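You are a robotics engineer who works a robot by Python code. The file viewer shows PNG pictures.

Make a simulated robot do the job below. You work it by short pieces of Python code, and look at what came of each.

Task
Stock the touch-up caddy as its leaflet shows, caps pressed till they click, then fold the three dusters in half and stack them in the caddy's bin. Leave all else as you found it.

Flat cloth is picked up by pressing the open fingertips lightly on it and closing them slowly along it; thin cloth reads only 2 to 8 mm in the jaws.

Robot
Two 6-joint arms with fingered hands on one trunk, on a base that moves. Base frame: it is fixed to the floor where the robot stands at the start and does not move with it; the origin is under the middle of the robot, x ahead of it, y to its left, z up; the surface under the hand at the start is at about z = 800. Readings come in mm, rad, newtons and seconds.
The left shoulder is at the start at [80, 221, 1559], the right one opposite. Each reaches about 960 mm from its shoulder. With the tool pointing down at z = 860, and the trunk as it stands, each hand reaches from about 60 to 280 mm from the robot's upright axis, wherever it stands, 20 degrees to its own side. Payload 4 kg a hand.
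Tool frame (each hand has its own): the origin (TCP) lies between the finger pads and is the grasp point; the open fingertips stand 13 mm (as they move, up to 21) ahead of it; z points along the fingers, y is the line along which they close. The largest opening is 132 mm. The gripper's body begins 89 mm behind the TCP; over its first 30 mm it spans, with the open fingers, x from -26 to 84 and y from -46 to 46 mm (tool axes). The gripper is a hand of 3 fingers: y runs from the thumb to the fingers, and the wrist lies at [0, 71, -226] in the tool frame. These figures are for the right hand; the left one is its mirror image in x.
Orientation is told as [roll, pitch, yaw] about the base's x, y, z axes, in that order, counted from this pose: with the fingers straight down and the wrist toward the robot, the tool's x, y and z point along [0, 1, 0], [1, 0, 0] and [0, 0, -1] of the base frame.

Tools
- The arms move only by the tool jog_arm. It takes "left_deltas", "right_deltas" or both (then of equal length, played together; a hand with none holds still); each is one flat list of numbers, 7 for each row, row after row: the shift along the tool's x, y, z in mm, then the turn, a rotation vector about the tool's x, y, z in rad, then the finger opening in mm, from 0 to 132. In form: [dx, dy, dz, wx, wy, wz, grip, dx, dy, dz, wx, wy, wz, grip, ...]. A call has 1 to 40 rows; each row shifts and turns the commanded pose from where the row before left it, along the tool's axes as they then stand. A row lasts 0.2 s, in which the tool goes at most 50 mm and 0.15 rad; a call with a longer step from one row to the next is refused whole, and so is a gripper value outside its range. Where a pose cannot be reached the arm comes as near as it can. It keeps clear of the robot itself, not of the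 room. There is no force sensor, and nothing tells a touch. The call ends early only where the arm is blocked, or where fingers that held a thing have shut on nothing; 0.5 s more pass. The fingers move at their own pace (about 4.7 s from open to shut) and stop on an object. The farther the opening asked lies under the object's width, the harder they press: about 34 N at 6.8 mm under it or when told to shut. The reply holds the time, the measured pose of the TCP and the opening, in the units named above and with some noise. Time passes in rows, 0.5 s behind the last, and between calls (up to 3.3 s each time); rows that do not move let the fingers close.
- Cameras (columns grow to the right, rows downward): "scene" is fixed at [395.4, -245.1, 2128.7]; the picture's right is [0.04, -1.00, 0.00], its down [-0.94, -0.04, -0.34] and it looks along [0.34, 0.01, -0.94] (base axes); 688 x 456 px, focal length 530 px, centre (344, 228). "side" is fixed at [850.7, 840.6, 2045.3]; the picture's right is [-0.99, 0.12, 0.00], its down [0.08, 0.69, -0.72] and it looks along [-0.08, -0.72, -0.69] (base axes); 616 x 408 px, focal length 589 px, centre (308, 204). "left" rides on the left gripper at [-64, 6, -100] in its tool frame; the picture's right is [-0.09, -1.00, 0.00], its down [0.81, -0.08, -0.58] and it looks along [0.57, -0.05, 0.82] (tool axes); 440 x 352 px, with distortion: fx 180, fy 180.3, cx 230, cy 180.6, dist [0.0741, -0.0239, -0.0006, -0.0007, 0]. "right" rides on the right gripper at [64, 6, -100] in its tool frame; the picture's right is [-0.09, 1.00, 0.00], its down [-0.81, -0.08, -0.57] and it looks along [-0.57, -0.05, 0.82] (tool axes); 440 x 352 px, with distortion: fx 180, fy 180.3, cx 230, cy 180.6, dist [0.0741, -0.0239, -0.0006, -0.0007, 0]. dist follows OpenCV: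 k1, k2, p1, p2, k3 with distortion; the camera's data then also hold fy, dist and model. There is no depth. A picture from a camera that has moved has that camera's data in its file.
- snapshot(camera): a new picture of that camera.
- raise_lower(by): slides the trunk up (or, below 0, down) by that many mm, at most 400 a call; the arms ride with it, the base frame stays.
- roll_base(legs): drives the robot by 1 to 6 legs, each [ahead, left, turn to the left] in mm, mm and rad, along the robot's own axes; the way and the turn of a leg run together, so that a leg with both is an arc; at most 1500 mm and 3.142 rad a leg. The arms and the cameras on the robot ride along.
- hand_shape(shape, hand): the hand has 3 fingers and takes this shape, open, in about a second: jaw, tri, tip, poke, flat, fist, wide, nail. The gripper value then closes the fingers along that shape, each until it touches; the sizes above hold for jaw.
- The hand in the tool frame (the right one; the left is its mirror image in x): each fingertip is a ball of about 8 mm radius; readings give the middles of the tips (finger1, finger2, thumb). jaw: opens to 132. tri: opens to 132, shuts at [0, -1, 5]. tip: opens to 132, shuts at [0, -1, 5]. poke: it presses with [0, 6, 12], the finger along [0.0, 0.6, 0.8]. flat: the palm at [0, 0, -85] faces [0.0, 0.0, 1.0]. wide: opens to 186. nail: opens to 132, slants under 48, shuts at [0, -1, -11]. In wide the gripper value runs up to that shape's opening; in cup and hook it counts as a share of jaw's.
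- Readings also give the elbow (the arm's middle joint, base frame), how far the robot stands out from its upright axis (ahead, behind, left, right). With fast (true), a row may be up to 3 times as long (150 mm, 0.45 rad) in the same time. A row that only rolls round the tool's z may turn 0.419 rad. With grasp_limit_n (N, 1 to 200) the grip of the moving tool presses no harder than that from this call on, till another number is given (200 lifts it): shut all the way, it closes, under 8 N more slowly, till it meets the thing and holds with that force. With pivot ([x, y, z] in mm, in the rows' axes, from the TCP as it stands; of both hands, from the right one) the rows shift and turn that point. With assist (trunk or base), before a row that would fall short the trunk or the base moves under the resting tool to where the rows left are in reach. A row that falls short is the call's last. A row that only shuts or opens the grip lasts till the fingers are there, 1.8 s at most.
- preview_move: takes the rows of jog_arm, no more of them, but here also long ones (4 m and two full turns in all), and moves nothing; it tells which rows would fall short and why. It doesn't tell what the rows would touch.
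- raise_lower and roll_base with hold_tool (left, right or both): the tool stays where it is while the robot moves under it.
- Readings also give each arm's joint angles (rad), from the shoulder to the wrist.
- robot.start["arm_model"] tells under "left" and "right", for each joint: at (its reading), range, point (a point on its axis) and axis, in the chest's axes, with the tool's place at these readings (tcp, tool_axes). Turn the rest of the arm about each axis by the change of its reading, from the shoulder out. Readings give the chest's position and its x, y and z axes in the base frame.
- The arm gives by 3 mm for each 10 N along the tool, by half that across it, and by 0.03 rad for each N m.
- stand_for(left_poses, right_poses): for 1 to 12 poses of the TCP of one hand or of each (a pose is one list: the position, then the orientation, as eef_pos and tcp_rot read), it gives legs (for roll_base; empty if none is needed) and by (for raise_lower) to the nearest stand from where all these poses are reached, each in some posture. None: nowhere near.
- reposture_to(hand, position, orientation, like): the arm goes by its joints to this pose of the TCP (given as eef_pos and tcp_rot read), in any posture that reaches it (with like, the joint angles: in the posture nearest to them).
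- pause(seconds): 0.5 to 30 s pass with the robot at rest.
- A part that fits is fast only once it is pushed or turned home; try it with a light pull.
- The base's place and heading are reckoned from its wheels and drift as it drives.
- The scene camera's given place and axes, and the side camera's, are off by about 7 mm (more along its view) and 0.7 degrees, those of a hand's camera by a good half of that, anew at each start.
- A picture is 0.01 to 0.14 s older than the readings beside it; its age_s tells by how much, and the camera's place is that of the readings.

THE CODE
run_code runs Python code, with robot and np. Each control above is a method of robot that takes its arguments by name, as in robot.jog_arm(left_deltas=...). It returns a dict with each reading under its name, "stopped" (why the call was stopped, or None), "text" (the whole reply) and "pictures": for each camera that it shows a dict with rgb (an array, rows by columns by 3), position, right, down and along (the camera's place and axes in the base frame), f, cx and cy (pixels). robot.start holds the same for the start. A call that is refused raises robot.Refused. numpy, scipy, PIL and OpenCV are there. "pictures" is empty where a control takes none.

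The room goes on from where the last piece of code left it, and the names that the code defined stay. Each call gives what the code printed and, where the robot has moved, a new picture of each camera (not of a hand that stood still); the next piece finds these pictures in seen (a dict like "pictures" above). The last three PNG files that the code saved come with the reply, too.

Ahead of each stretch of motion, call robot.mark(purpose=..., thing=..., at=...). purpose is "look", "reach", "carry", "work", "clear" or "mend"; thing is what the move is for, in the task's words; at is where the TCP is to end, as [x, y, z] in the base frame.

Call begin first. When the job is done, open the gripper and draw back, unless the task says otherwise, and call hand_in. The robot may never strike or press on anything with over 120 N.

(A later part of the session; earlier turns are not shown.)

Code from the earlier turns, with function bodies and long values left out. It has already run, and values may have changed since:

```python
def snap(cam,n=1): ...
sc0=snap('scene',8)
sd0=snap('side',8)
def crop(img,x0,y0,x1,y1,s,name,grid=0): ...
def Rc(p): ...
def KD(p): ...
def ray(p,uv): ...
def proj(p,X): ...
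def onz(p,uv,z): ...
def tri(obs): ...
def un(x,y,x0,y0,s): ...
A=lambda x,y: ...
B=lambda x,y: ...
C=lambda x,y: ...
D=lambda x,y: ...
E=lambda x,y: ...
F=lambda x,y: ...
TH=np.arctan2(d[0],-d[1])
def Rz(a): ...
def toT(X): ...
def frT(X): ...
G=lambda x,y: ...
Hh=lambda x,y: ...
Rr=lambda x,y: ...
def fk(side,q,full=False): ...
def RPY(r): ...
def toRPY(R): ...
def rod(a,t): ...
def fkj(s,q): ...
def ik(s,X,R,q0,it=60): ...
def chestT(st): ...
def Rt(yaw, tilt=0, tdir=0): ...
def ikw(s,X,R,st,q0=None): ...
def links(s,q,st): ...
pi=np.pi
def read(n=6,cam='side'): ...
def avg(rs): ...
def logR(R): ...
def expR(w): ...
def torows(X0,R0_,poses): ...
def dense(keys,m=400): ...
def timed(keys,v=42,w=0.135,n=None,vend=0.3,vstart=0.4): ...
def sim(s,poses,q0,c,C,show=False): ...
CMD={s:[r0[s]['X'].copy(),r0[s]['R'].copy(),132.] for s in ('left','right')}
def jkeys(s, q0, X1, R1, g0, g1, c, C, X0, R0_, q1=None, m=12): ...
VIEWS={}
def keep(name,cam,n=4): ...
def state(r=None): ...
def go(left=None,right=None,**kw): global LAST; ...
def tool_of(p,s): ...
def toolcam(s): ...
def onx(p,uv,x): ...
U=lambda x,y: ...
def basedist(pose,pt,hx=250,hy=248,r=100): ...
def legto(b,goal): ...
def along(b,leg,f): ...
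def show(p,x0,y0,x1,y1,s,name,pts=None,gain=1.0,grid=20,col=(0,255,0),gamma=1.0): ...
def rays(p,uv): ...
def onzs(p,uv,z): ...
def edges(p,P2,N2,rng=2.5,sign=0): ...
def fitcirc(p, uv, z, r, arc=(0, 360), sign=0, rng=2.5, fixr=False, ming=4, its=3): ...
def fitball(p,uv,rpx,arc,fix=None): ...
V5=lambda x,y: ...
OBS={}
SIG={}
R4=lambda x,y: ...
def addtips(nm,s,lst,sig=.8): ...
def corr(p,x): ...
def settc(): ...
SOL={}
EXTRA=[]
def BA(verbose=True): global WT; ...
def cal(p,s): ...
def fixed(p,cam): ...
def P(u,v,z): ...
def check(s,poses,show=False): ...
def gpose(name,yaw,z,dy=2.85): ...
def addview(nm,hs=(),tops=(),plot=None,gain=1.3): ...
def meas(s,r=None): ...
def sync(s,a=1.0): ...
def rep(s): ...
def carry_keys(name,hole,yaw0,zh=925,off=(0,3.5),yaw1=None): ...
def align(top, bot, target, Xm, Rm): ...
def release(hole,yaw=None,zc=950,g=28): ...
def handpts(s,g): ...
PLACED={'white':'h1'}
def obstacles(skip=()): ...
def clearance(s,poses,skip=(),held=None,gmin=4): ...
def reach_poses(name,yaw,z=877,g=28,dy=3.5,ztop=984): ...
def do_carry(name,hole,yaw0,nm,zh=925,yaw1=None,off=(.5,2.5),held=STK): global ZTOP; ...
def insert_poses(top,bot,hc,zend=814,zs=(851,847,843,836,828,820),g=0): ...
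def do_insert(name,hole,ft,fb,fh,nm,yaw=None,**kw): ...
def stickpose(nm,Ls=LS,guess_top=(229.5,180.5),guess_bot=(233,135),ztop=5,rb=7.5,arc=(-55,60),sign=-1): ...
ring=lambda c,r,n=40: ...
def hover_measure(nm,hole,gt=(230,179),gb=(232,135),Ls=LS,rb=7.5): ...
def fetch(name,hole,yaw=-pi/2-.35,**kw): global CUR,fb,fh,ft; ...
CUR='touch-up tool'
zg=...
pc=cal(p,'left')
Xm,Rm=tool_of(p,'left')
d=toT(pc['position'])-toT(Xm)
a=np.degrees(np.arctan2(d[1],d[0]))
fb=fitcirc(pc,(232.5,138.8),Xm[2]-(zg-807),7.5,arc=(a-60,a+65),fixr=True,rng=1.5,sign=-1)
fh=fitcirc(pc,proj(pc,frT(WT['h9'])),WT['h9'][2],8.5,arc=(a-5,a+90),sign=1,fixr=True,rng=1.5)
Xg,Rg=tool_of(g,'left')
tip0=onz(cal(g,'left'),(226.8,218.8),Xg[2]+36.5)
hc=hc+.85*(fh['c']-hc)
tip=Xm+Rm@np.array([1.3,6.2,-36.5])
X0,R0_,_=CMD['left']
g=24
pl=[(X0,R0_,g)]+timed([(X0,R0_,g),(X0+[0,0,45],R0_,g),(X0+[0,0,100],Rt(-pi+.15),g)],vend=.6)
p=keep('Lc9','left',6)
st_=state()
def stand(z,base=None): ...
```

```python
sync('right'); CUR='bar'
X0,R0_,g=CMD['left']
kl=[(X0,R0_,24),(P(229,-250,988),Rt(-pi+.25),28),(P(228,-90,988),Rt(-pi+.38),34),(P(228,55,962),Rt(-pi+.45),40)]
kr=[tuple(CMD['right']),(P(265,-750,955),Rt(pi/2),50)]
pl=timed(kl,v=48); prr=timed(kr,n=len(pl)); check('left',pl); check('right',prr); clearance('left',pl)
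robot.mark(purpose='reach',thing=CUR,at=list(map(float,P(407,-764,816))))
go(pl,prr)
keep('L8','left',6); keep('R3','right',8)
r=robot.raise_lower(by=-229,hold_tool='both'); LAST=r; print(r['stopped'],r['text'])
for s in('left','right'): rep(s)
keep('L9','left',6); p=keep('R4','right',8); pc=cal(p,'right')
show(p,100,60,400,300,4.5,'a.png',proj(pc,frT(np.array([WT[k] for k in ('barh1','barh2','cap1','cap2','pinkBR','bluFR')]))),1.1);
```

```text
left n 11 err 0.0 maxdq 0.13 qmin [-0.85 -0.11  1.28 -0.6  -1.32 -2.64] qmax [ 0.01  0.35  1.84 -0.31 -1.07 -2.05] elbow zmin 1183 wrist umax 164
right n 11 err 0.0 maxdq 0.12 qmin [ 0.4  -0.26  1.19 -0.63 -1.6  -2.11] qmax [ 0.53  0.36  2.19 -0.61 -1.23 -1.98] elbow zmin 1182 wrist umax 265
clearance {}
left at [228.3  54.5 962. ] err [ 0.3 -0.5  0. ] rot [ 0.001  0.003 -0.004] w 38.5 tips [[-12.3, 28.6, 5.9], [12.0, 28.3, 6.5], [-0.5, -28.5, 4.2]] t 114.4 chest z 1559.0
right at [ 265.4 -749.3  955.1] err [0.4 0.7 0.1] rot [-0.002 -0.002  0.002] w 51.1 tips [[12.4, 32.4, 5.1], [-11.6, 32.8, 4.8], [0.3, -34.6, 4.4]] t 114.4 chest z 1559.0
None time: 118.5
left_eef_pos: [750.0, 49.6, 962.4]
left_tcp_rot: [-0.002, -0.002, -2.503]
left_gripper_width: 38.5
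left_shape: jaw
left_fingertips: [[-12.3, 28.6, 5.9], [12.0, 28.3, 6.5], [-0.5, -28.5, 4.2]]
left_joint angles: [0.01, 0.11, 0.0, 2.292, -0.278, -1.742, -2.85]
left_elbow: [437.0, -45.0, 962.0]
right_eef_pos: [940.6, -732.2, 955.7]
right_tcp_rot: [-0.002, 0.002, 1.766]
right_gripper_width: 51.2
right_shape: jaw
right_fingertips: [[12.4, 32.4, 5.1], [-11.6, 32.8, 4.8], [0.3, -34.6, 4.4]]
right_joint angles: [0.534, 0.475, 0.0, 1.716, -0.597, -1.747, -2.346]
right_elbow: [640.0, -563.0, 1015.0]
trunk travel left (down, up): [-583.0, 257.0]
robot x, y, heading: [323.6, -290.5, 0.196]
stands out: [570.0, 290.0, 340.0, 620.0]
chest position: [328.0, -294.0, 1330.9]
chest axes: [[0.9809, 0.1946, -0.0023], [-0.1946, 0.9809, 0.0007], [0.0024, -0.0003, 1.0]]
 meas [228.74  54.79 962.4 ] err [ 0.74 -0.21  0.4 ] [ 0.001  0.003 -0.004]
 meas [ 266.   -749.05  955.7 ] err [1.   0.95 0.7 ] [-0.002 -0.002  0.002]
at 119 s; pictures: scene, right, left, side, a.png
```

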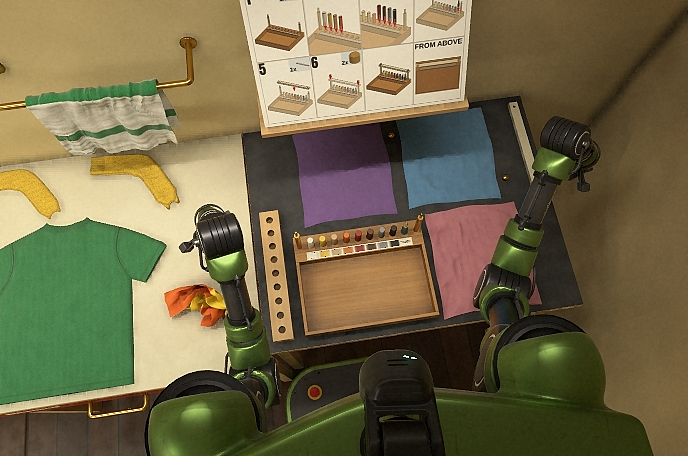

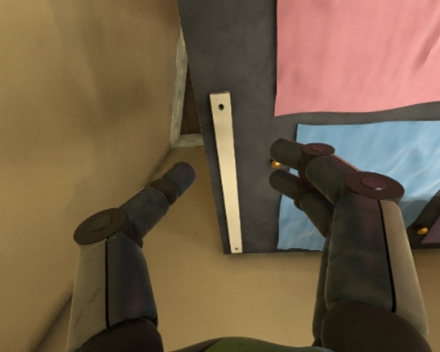

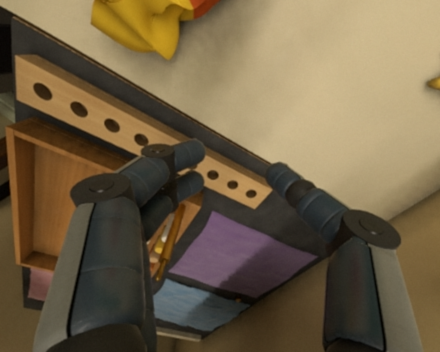

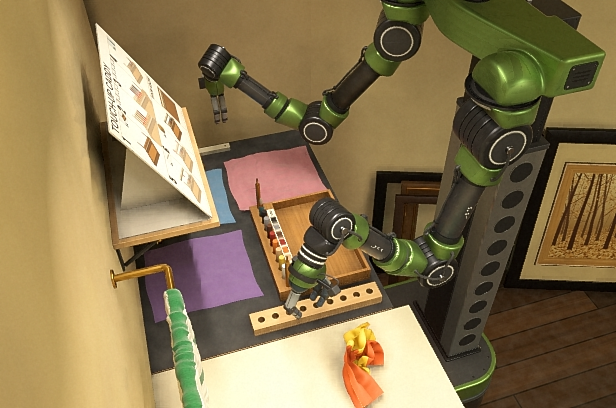

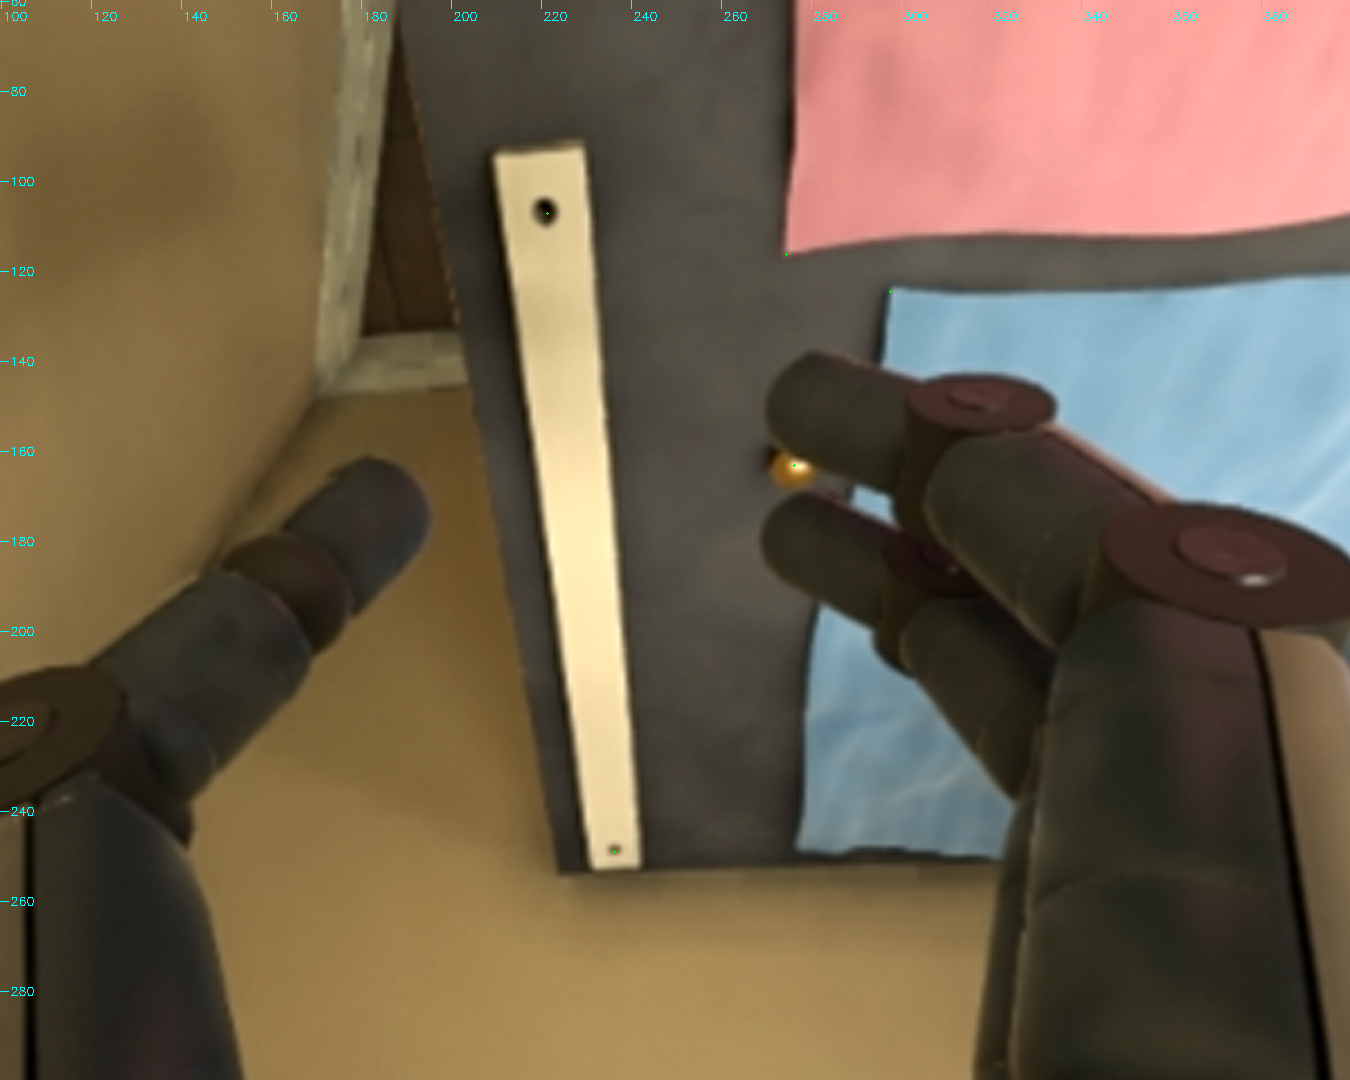

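```python
V45=lambda x,y:un(x,y,100,60,4.5)
for nm in ('R3','R4'):
    p=VIEWS[nm]; pc=cal(p,'right')
    f=fitcirc(pc,proj(pc,frT(WT['barh2'])),WT['barh2'][2],3.6,sign=1,rng=1.5); print(toT(f['c']),f['r'],f['res']); OBS[nm,'barh2']=f['uv']; SIG[nm,'barh2']=.15
def blob(p,uv,r=3):
    g=p['rgb'].astype(float).sum(2); x,y=int(round(uv[0])),int(round(uv[1])); w=g[y-r:y+r+1,x-r:x+r+1]; w=np.maximum(np.median(w)-w-15,0)
    yy,xx=np.mgrid[y-r:y+r+1,x-r:x+r+1]; return np.array([(w*xx).sum(),(w*yy).sum()])/w.sum()
for nm in ('R3','R4'):
    p=VIEWS[nm]; uv=blob(p,V45(614,849),2); print(uv); OBS[nm,'barh1']=uv; SIG[nm,'barh1']=.25
for k,xy in dict(pinkBR=(785,255),bluFR=(890,289)).items(): OBS['R4',k]=np.array(V45(*xy)); SIG['R4',k]=.6
OBS['sc0','barh2']=blob(sc0,OBS['sc0','barh2'],2); OBS['sc0','barh1']=blob(sc0,OBS['sc0','barh1'],2); SIG['sc0','barh2']=.2;SIG['sc0','barh1']=.2
addtips('R4','right',[(0,(283,150),(110,250)),(1,(281,180),(110,250)),(2,(183,174),(-80,40))])
p=VIEWS['Lc9']; OBS['Lc9','purFR']=np.array(un(569,404,160,40,5)); SIG['Lc9','purFR']=.7; OBS['Lc9','bluFL']=np.array(un(553,513,160,40,5)); SIG['Lc9','bluFL']=.7
OBS['Lc9','pinR']=np.array(un(307,768,160,40,5)); SIG['Lc9','pinR']=.8
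EXTRA[:]=[lambda Wd,d:(np.linalg.norm(Wd['barh1']-Wd['barh2'])-np.linalg.norm(Wd['shL']-Wd['shR']))/.1,
          lambda Wd,d:np.r_[Wd['pinL'][:2]-Wd['shL'][:2],Wd['pinR'][:2]-Wd['shR'][:2]]/.05,
          lambda Wd,d:np.r_[(Wd['shL']-2*Wd['h1']+Wd['h2'])[:2],(Wd['shR']-2*Wd['h9']+Wd['h8'])[:2]]/.3]
so=BA(False); print(so.cost,SOL['left'],SOL['right'],SOL['cad'])
for k in ('barh1','barh2','cap1','cap2','shL','shR','pinL','pinR','tabFR','pinkBR','bluFR','purFR'): print(k,WT[k].round(2))
p=VIEWS['R4']; pc=corr(cal(p,'right'),SOL['vR4'])
for xy in [(494,155),(584,147),(591,868),(641,866)]: print(toT(onz(pc,V45(*xy),WT['barh2'][2])))
for z in (802,803,804): print(z,toT(onz(pc,V45(583,140),z)))
show(p,200,80,245,120,20,'a.png',None,1.3,5)
show(sd0,195,135,240,162,24,'b.png',None,1,5)
show(VIEWS['R2'],190,200,220,230,20,'c.png',None,1.3,5);
```

```text
[ 255.799 -762.758  814.738] 3.401146211801144 0.031707853395855905
[ 255.624 -762.74   814.738] 3.3564101009121097 0.03909228822199841
[236.179 248.777]
[236.123 248.327]
R4 0 [282.927 150.364] [279.042 148.78 ] 0.16
R4 1 [280.504 179.672] [277.434 180.294] 0.22
R4 2 [182.9   174.048] [178.834 173.778] 0.19
36.10810302985972 [-3.69  -0.244  1.446  0.001 -0.001  0.003] [-1.556  0.455 -3.419  0.002 -0.005  0.   ] [ 227.739 -256.58   842.649   -0.006   29.983]
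barh1 [ 555.48 -765.04  814.27]
barh2 [ 255.62 -762.7   814.26]
cap1 [ 524.63 -402.17  807.35]
cap2 [ 347.45 -686.83  807.34]
shL [ 228.57 -106.68  935.46]
shR [ 226.87 -406.53  935.48]
pinL [ 228.57 -106.68  956.64]
pinR [ 226.87 -406.53  956.63]
tabFR [ -21.6  -791.8   803.54]
pinkBR [ 276.62 -692.62  803.98]
bluFR [ 290.36 -660.16  804.34]
purFR [ 291.95 -375.94  803.31]
[ 240.197 -774.615  814.257]
[ 240.423 -750.081  814.257]
[ 570.021 -777.794  814.257]
[ 570.355 -752.568  814.257]
802 [ 240.686 -750.508  802.   ]
803 [ 240.527 -750.482  803.   ]
804 [ 240.368 -750.456  804.   ]
at 119 s; pictures: a.png, b.png, c.png
```

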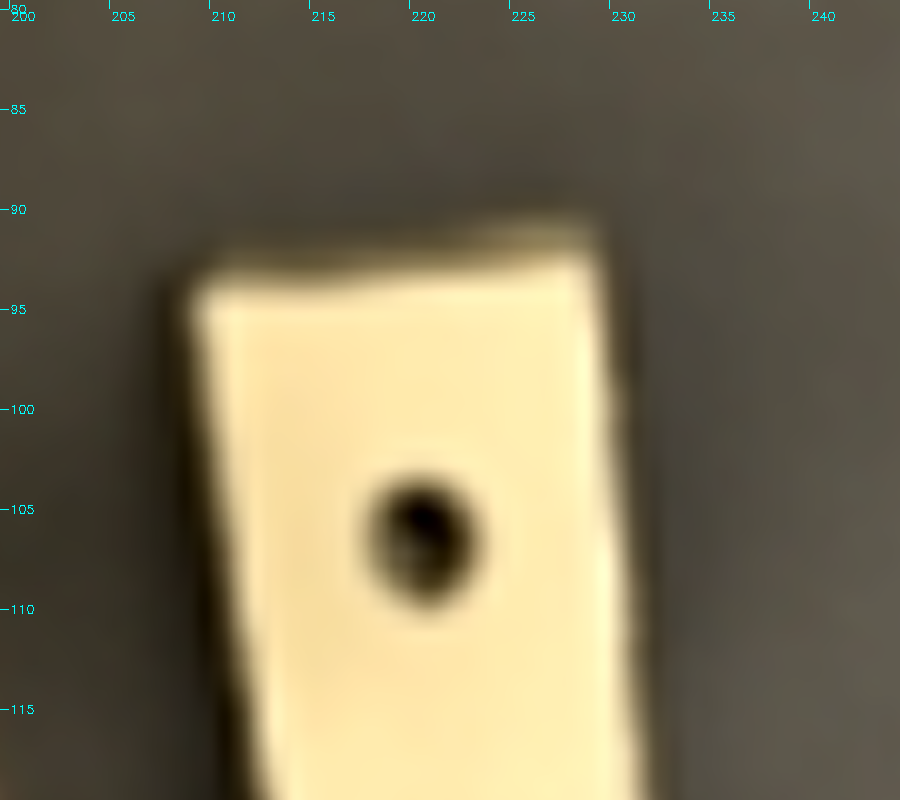

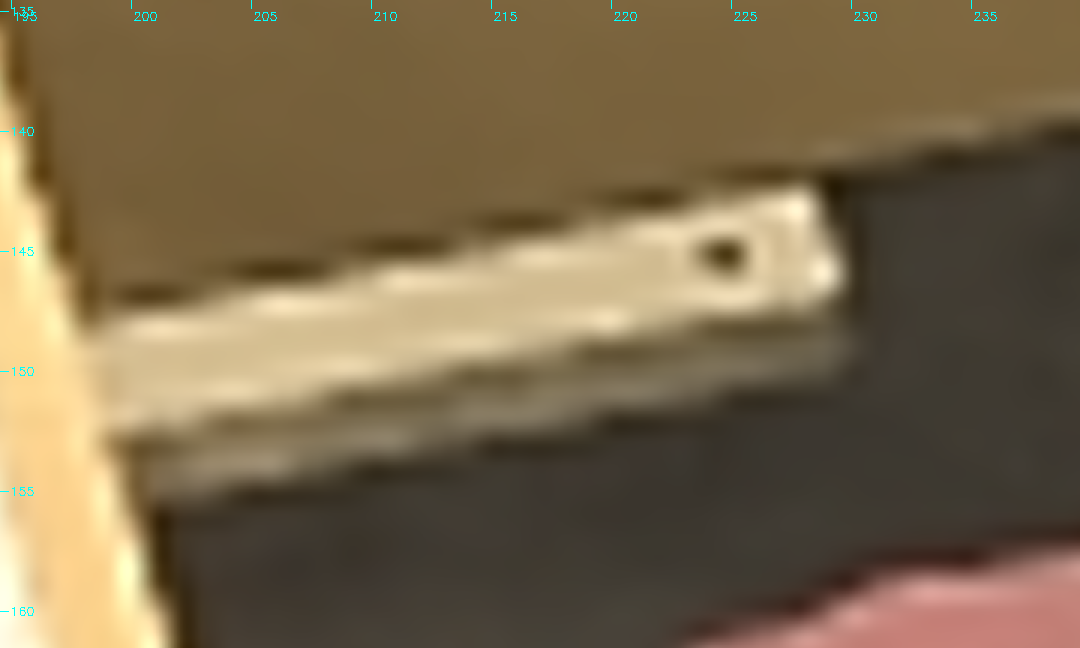

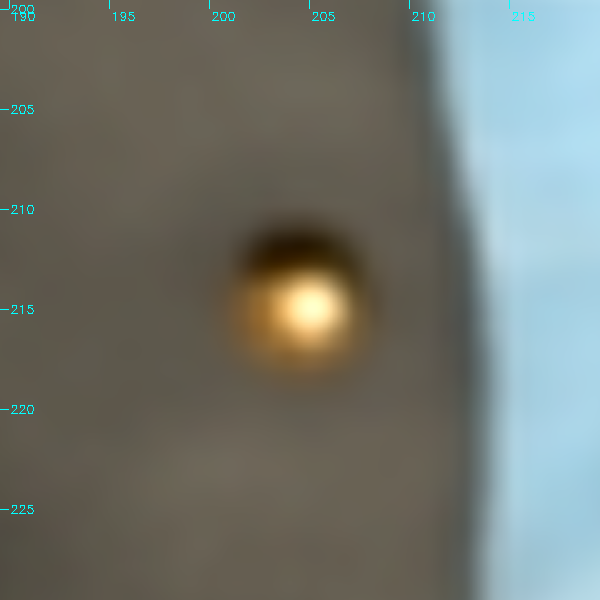

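```python
CMD['right'][0]=CMD['right'][0]+Rz(TH)@np.array([.8,.8,.5])
bc=(WT['barh1']+WT['barh2'])/2; ba=np.arctan2(*(WT['barh1']-WT['barh2'])[[1,0]])
Rb=Rt(pi/2+ba)@expR([-.035,0,0]); Xb=P(bc[0],bc[1],816)
pr_=timed([tuple(CMD['right']),(Xb+Rz(TH)@[-12,0,45],Rb,44),(Xb+[0,0,14],Rb,42),(Xb,Rb,42)],vend=.12)+[(Xb,Rb,42)]
check('right',pr_)
robot.mark(purpose='reach',thing='bar',at=list(map(float,Xb)))
go(None,pr_+[(Xb,Rb,0)],grasp_limit_n=25)
p=keep('R5','right',8); pc=cal(p,'right')
show(p,130,0,330,330,4,'a.png',proj(pc,frT(np.array([WT[k] for k in ('barh1','cap2')]))),1.1);
```

```text
right n 9 err 0.0 maxdq 0.19 qmin [ 0.45  0.52  0.61 -0.63 -1.71 -2.3 ] qmax [ 0.52  0.86  1.61 -0.59 -1.23 -1.87] elbow zmin 1025 wrist umax 406
right at [ 405.2 -764.3  816.1] err [-0.4 -0.4  0.1] rot [-0.002  0.     0.002] w 0.0 tips [[12.3, 6.4, 4.9], [-12.4, 6.8, 4.7], [0.0, -2.2, 1.9]] t 125.2 chest z 1330.9
at 125 s; pictures: scene, right, side, a.png
```

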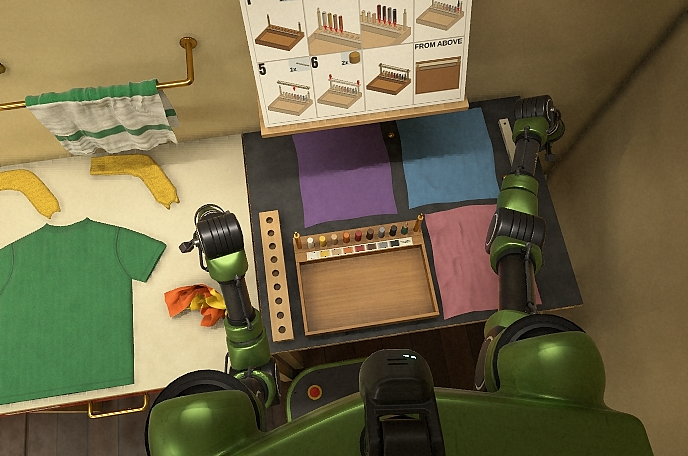

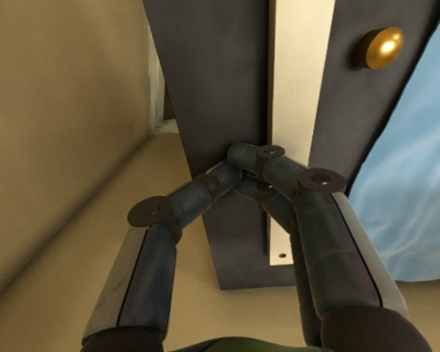

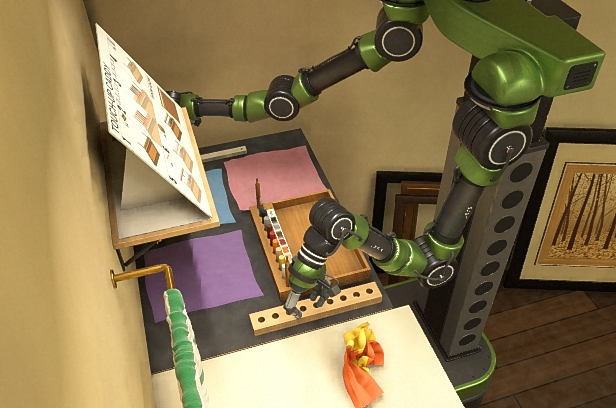

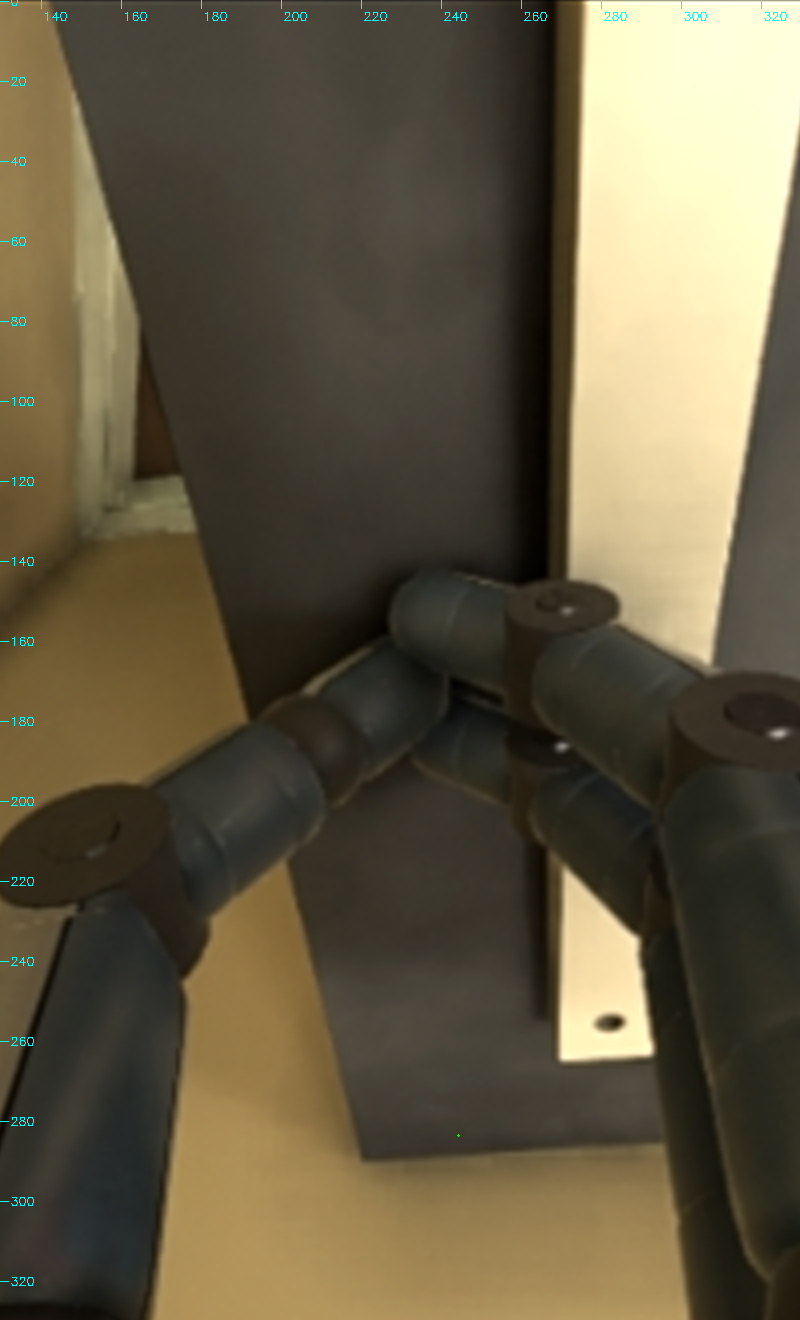

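```python
print(LAST['text'])
p=keep('R5','right',12); pc=cal(p,'right')
show(p,200,0,440,300,4.5,'a.png',None,1.1,gamma=.8)
q=keep('sd','side',8); show(q,195,130,260,170,18,'b.png',None,1,5)
q=keep('sc','scene',8); show(q,470,90,580,240,7,'c.png',None,1.2,10);
```

```text
time: 125.2
left_eef_pos: [750.0, 49.6, 962.0]
left_tcp_rot: [-0.002, -0.002, -2.503]
left_gripper_width: 38.5
left_shape: jaw
left_fingertips: [[-12.3, 28.6, 5.9], [12.0, 28.3, 6.5], [-0.5, -28.5, 4.2]]
left_joint angles: [0.01, 0.108, 0.0, 2.292, -0.278, -1.742, -2.85]
left_elbow: [437.0, -46.0, 962.0]
right_eef_pos: [1080.1, -720.5, 816.1]
right_tcp_rot: [0.0, -0.033, 1.758]
right_gripper_width: 0.0
right_shape: jaw
right_fingertips: [[12.3, 6.4, 4.9], [-12.4, 6.8, 4.7], [0.0, -2.2, 1.9]]
right_joint angles: [0.454, 0.824, 0.0, 0.688, -0.627, -1.251, -1.892]
right_elbow: [737.0, -572.0, 1104.0]
right joints allow a turn about the tool's z of: [0.175, -0.873]
trunk travel left (down, up): [-583.0, 257.0]
robot x, y, heading: [323.6, -290.5, 0.196]
stands out: [710.0, 290.0, 340.0, 620.0]
chest position: [328.7, -294.1, 1330.9]
chest axes: [[0.9809, 0.1946, -0.0028], [-0.1946, 0.9809, 0.0008], [0.0029, -0.0003, 1.0]]
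at 125 s; pictures: a.png, b.png, c.png
```

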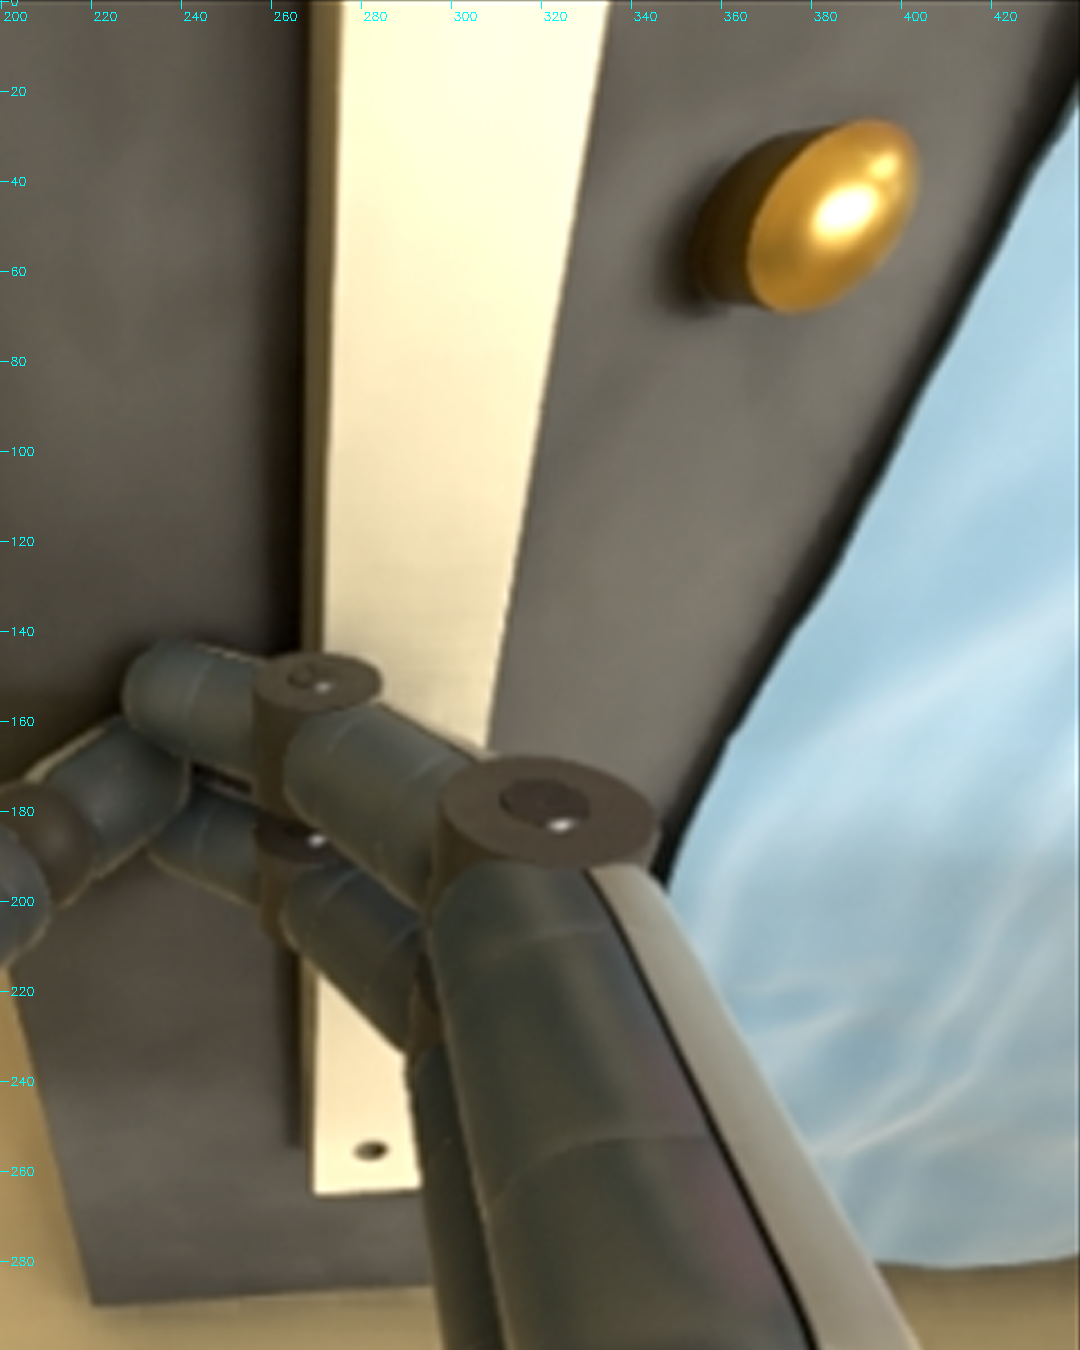

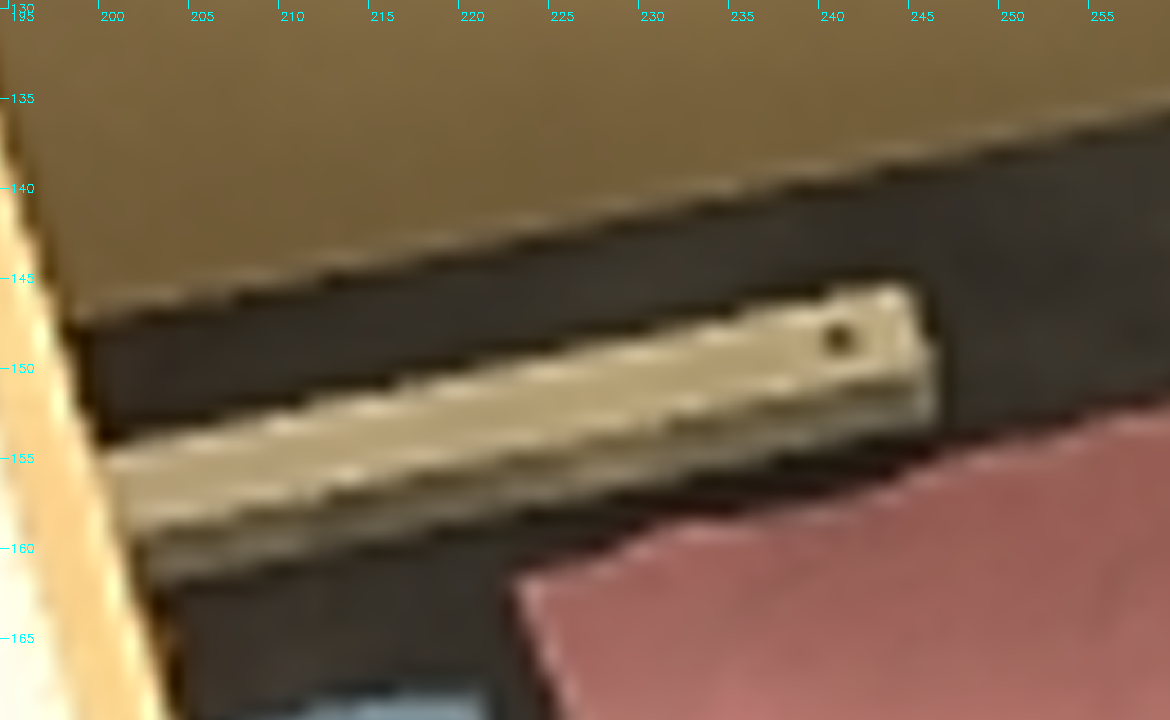

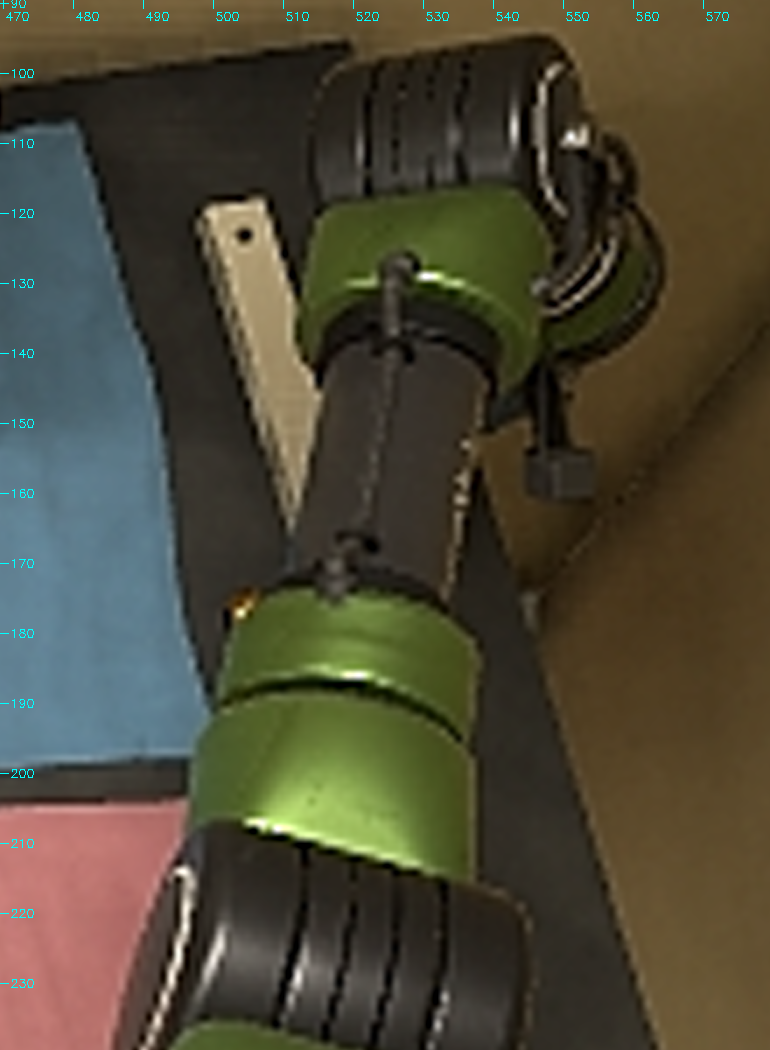

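```python
p=VIEWS['R5']; pc=cal(p,'right'); W45=lambda x,y:un(x,y,200,0,4.5)
scc=fixed(VIEWS['sc'],'scene'); sdc=fixed(VIEWS['sd'],'side'); p4=corr(cal(VIEWS['R4'],'right'),SOL['vR4'])
uvs=blob(VIEWS['sc'],un(244,234,470,90,7),2); uvd=blob(VIEWS['sd'],un(838,339,195,130,18),1)
f=fitcirc(pc,W45(371,1150),814.3,3.4,sign=1,rng=1.5); print('far hole on 814.3',toT(f['c']),f['r'])
X,e=tri([(pc,f['uv']),(scc,uvs)]); print('far hole tri',toT(X),e, 'scene only',toT(onz(scc,uvs,814.3)))
print('near hole',toT(onz(sdc,uvd,814.3)),'old',toT(onz(sdc,un(725,256,195,135,24),814.3)))
X,e=tri([(pc,W45(92,1305)),(p4,V45(558,874))]); print('table corner',toT(X),e)
for z in (800,802.5,805):
    print(z,'edge R5',[toT(onz(pc,un(*xy,130,0,4),z)).round(1) for xy in [(48,0),(160,385),(248,715),(361,1160)]],'edge R4',[toT(onz(p4,V45(*xy),z)).round(1) for xy in [(400,30),(463,330),(558,874)]])
for z in (812,814.3,816): print(z,'bar top edges',[toT(onz(pc,W45(*xy),z)).round(1) for xy in [(343,0),(609,0),(323,640),(488,745),(315,1193)]])
for z in (800,802.5,805): print(z,'bar foot',[toT(onz(pc,W45(*xy),z)).round(1) for xy in [(311,0),(303,640)]])
for z in (808,810,812,814):
    f=fitcirc(pc,W45(830,217),z,7.5,rng=3); print('cap',z,toT(f['c']),f['r'],f['res'])
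print(WT['cap2'])
show(p,335,15,415,85,12,'a.png',f['E'],1.5,5,gamma=.7);
```

```text
far hole on 814.3 [ 506.933 -725.134  814.3  ] 3.469634621824397
far hole tri [ 506.815 -724.998  814.197] [0.2, 0.2] scene only [ 506.602 -724.765  814.3  ]
near hole [ 205.631 -729.044  814.3  ] old [ 254.281 -763.295  814.3  ]
table corner [ 594.346 -797.951  800.757] [0.2, 0.2]
800 edge R5 [array([ 317.9, -797. ,  800. ]), array([ 357.2, -796.5,  800. ]), array([ 416.1, -797.1,  800. ]), array([ 596. , -798.6,  800. ])] edge R4 [array([ 211.4, -796.3,  800. ]), array([ 292.3, -794.9,  800. ]), array([ 595.5, -798. ,  800. ])]
802.5 edge R5 [array([ 318.4, -796.2,  802.5]), array([ 356.8, -795.8,  802.5]), array([ 414.5, -796.4,  802.5]), array([ 590.5, -797.8,  802.5])] edge R4 [array([ 211.3, -795.8,  802.5]), array([ 291.4, -794.4,  802.5]), array([ 591.7, -797.4,  802.5])]
805 edge R5 [array([ 318.8, -795.5,  805. ]), array([ 356.4, -795.1,  805. ]), array([ 412.9, -795.7,  805. ]), array([ 585.1, -797. ,  805. ])] edge R4 [array([ 211.2, -795.3,  805. ]), array([ 290.5, -793.9,  805. ]), array([ 587.9, -796.9,  805. ])]
812 bar top edges [array([ 325.2, -738.7,  812. ]), array([ 327.8, -714.3,  812. ]), array([ 387.2, -738.1,  812. ]), array([ 407.2, -712.8,  812. ]), array([ 525.8, -736.3,  812. ])]
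814.3 bar top edges [array([ 325.5, -739.3,  814.3]), array([ 328.1, -715.3,  814.3]), array([ 386.2, -738.6,  814.3]), array([ 405.7, -713.8,  814.3]), array([ 521.8, -736.9,  814.3])]
816 bar top edges [array([ 325.7, -739.6,  816. ]), array([ 328.3, -716.1,  816. ]), array([ 385.4, -739. ,  816. ]), array([ 404.6, -714.6,  816. ]), array([ 518.8, -737.3,  816. ])]
800 bar foot [array([ 323.2, -739.4,  800. ]), array([ 392.2, -738.4,  800. ])]
802.5 bar foot [array([ 323.6, -739.8,  802.5]), array([ 391.1, -738.9,  802.5])]
805 bar foot [array([ 323.9, -740.3,  805. ]), array([ 390. , -739.4,  805. ])]
cap 808 [ 347.526 -684.538  808.   ] 8.184777388975371 0.08292523931626745
cap 810 [ 347.379 -685.941  810.   ] 8.038627811189027 0.08229892140791811
cap 812 [ 347.232 -687.348  812.   ] 7.890486486139986 0.08190410028827781
cap 814 [ 347.085 -688.755  814.   ] 7.742179333296598 0.08171709024919545
[ 347.454 -686.829  807.34 ]
at 125 s; pictures: a.png
```

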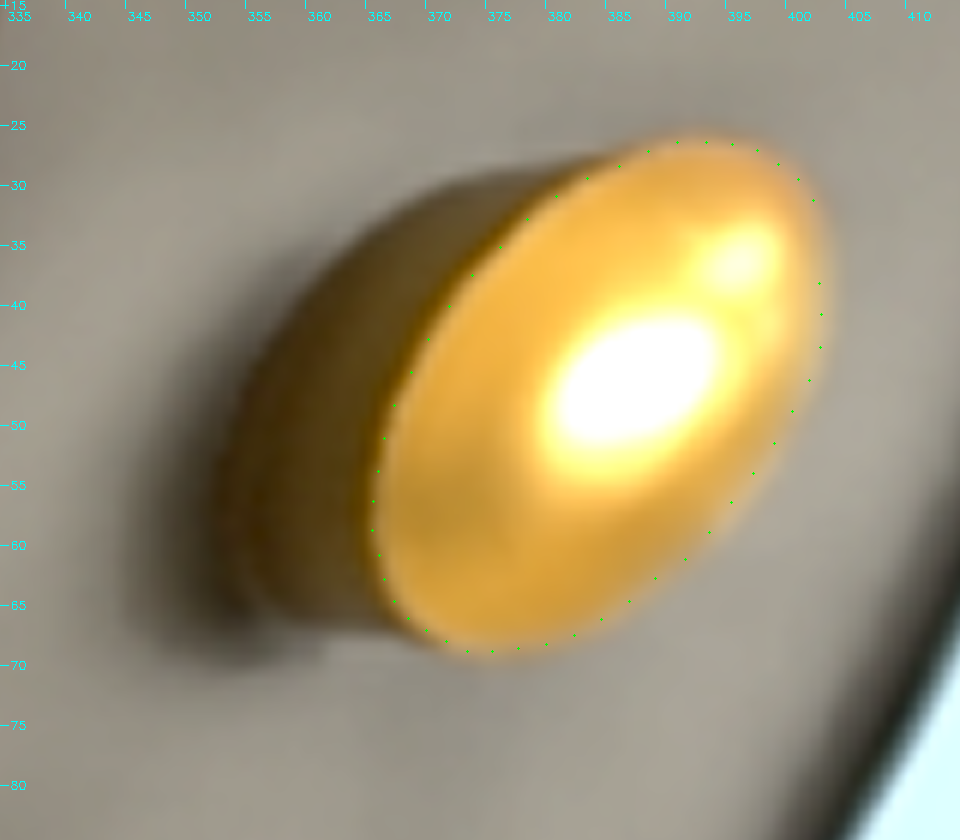

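```python
ZT=800.8
bh1=np.array([506.9,-725.1,814.3]); bh2=np.array([206.9,-728.7,814.3]); bc=(bh1+bh2)/2; ba=np.arctan2(*(bh1-bh2)[[1,0]])
Rb=Rt(pi/2+ba)@expR([-.025,0,0]); Xb=P(351.5,bc[1]-2.3,813.3)
X0,R0_,_=CMD['right']
pr_=[(X0+[0,0,10],R0_,0),(X0+[0,0,24],R0_,35)]+timed([(X0+[0,0,24],R0_,35),(.5*(X0+Xb)+[0,0,32],Rb,35),(Xb+[0,0,24],Rb,35),(Xb+[0,0,10],Rb,35),(Xb,Rb,35)],v=16,vend=.2,vstart=.8)
check('right',pr_)
robot.mark(purpose='mend',thing='bar',at=list(map(float,Xb)))
go(None,pr_)
p=keep('R6','right',8); pc=cal(p,'right')
show(p,150,60,350,300,5,'a.png',proj(pc,frT(np.array([bh1,[347.3,-686.5,811]]))),1.3,gamma=.8);
```

```text
right n 10 err 0.1 maxdq 0.13 qmin [ 0.44  0.57  0.67 -0.63 -1.45 -2.04] qmax [ 0.45  0.84  1.18 -0.6  -1.26 -1.89] elbow zmin 1036 wrist umax 406
right at [ 351.  -729.2  814.9] err [-0.5  0.   1.6] rot [-0.002 -0.002  0.001] w 35.5 tips [[11.3, 26.0, 5.9], [-11.7, 25.9, 5.5], [0.2, -27.2, 3.6]] t 127.8 chest z 1331.0
at 128 s; pictures: scene, right, side, a.png
```

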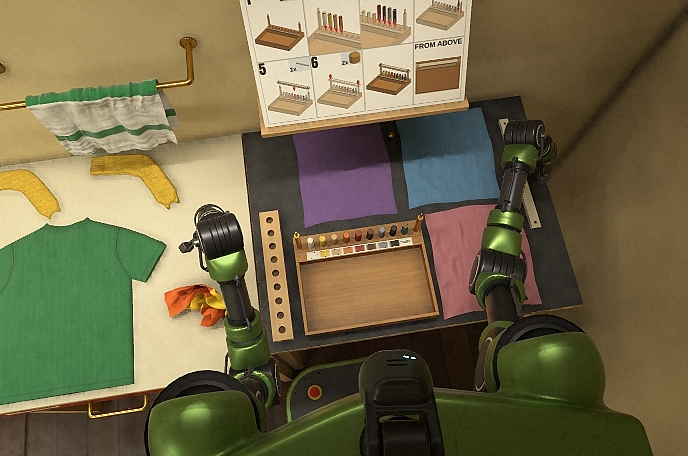

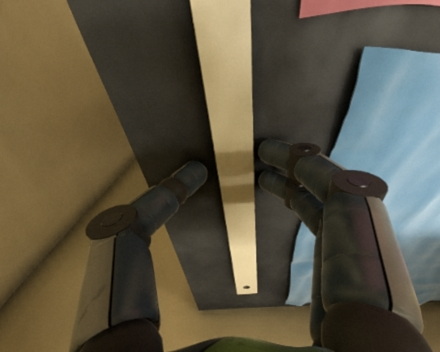

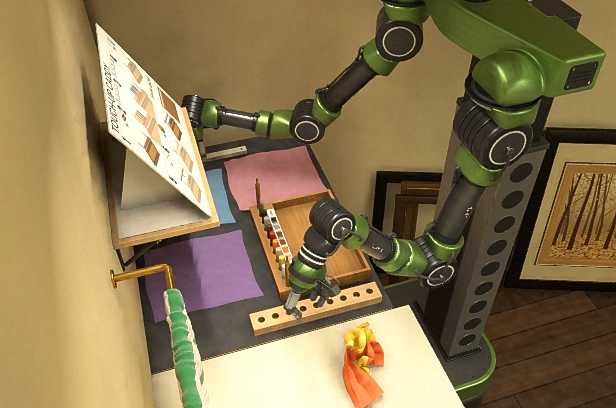

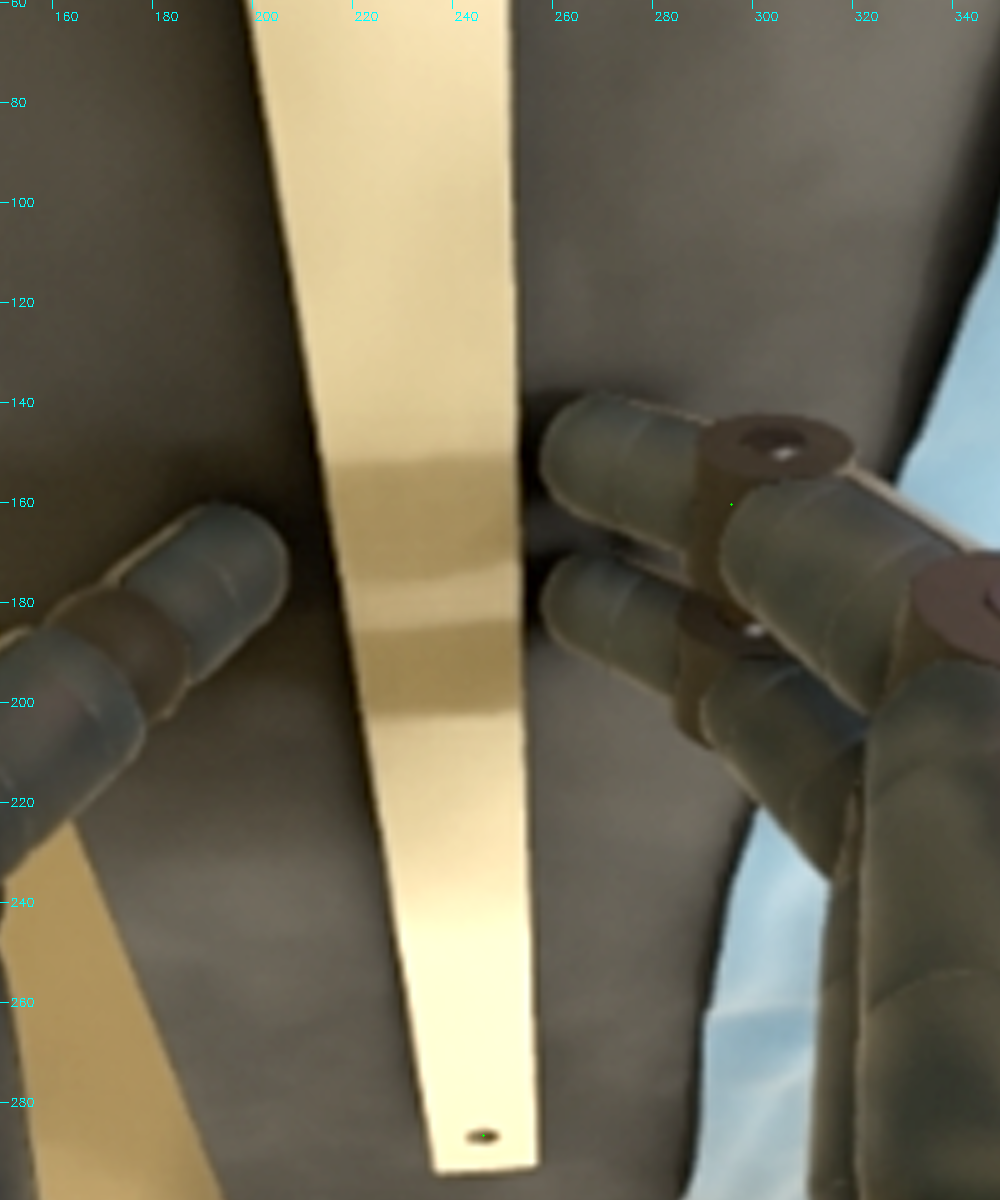

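```python
ZT=802.0
X0,R0_,_=CMD['right']; X1=X0+[0,0,1.1]
go(None,[(X1,R0_,35),(X1,R0_,0)],grasp_limit_n=7)
p=keep('R7','right',8); pc=cal(p,'right')
show(p,150,60,350,300,5,'a.png',proj(pc,frT(np.array([bh1,[347.3,-686.5,811]]))),1.3,gamma=.8);
```

```text
right at [ 351.2 -729.3  815.1] err [-0.3 -0.1  0.7] rot [-0.002 -0.     0.001] w 20.7 tips [[12.7, 16.5, 5.7], [-11.8, 17.2, 5.5], [-0.3, -19.8, 4.0]] t 129.2 chest z 1330.9
at 129 s; pictures: scene, right, side, a.png
```

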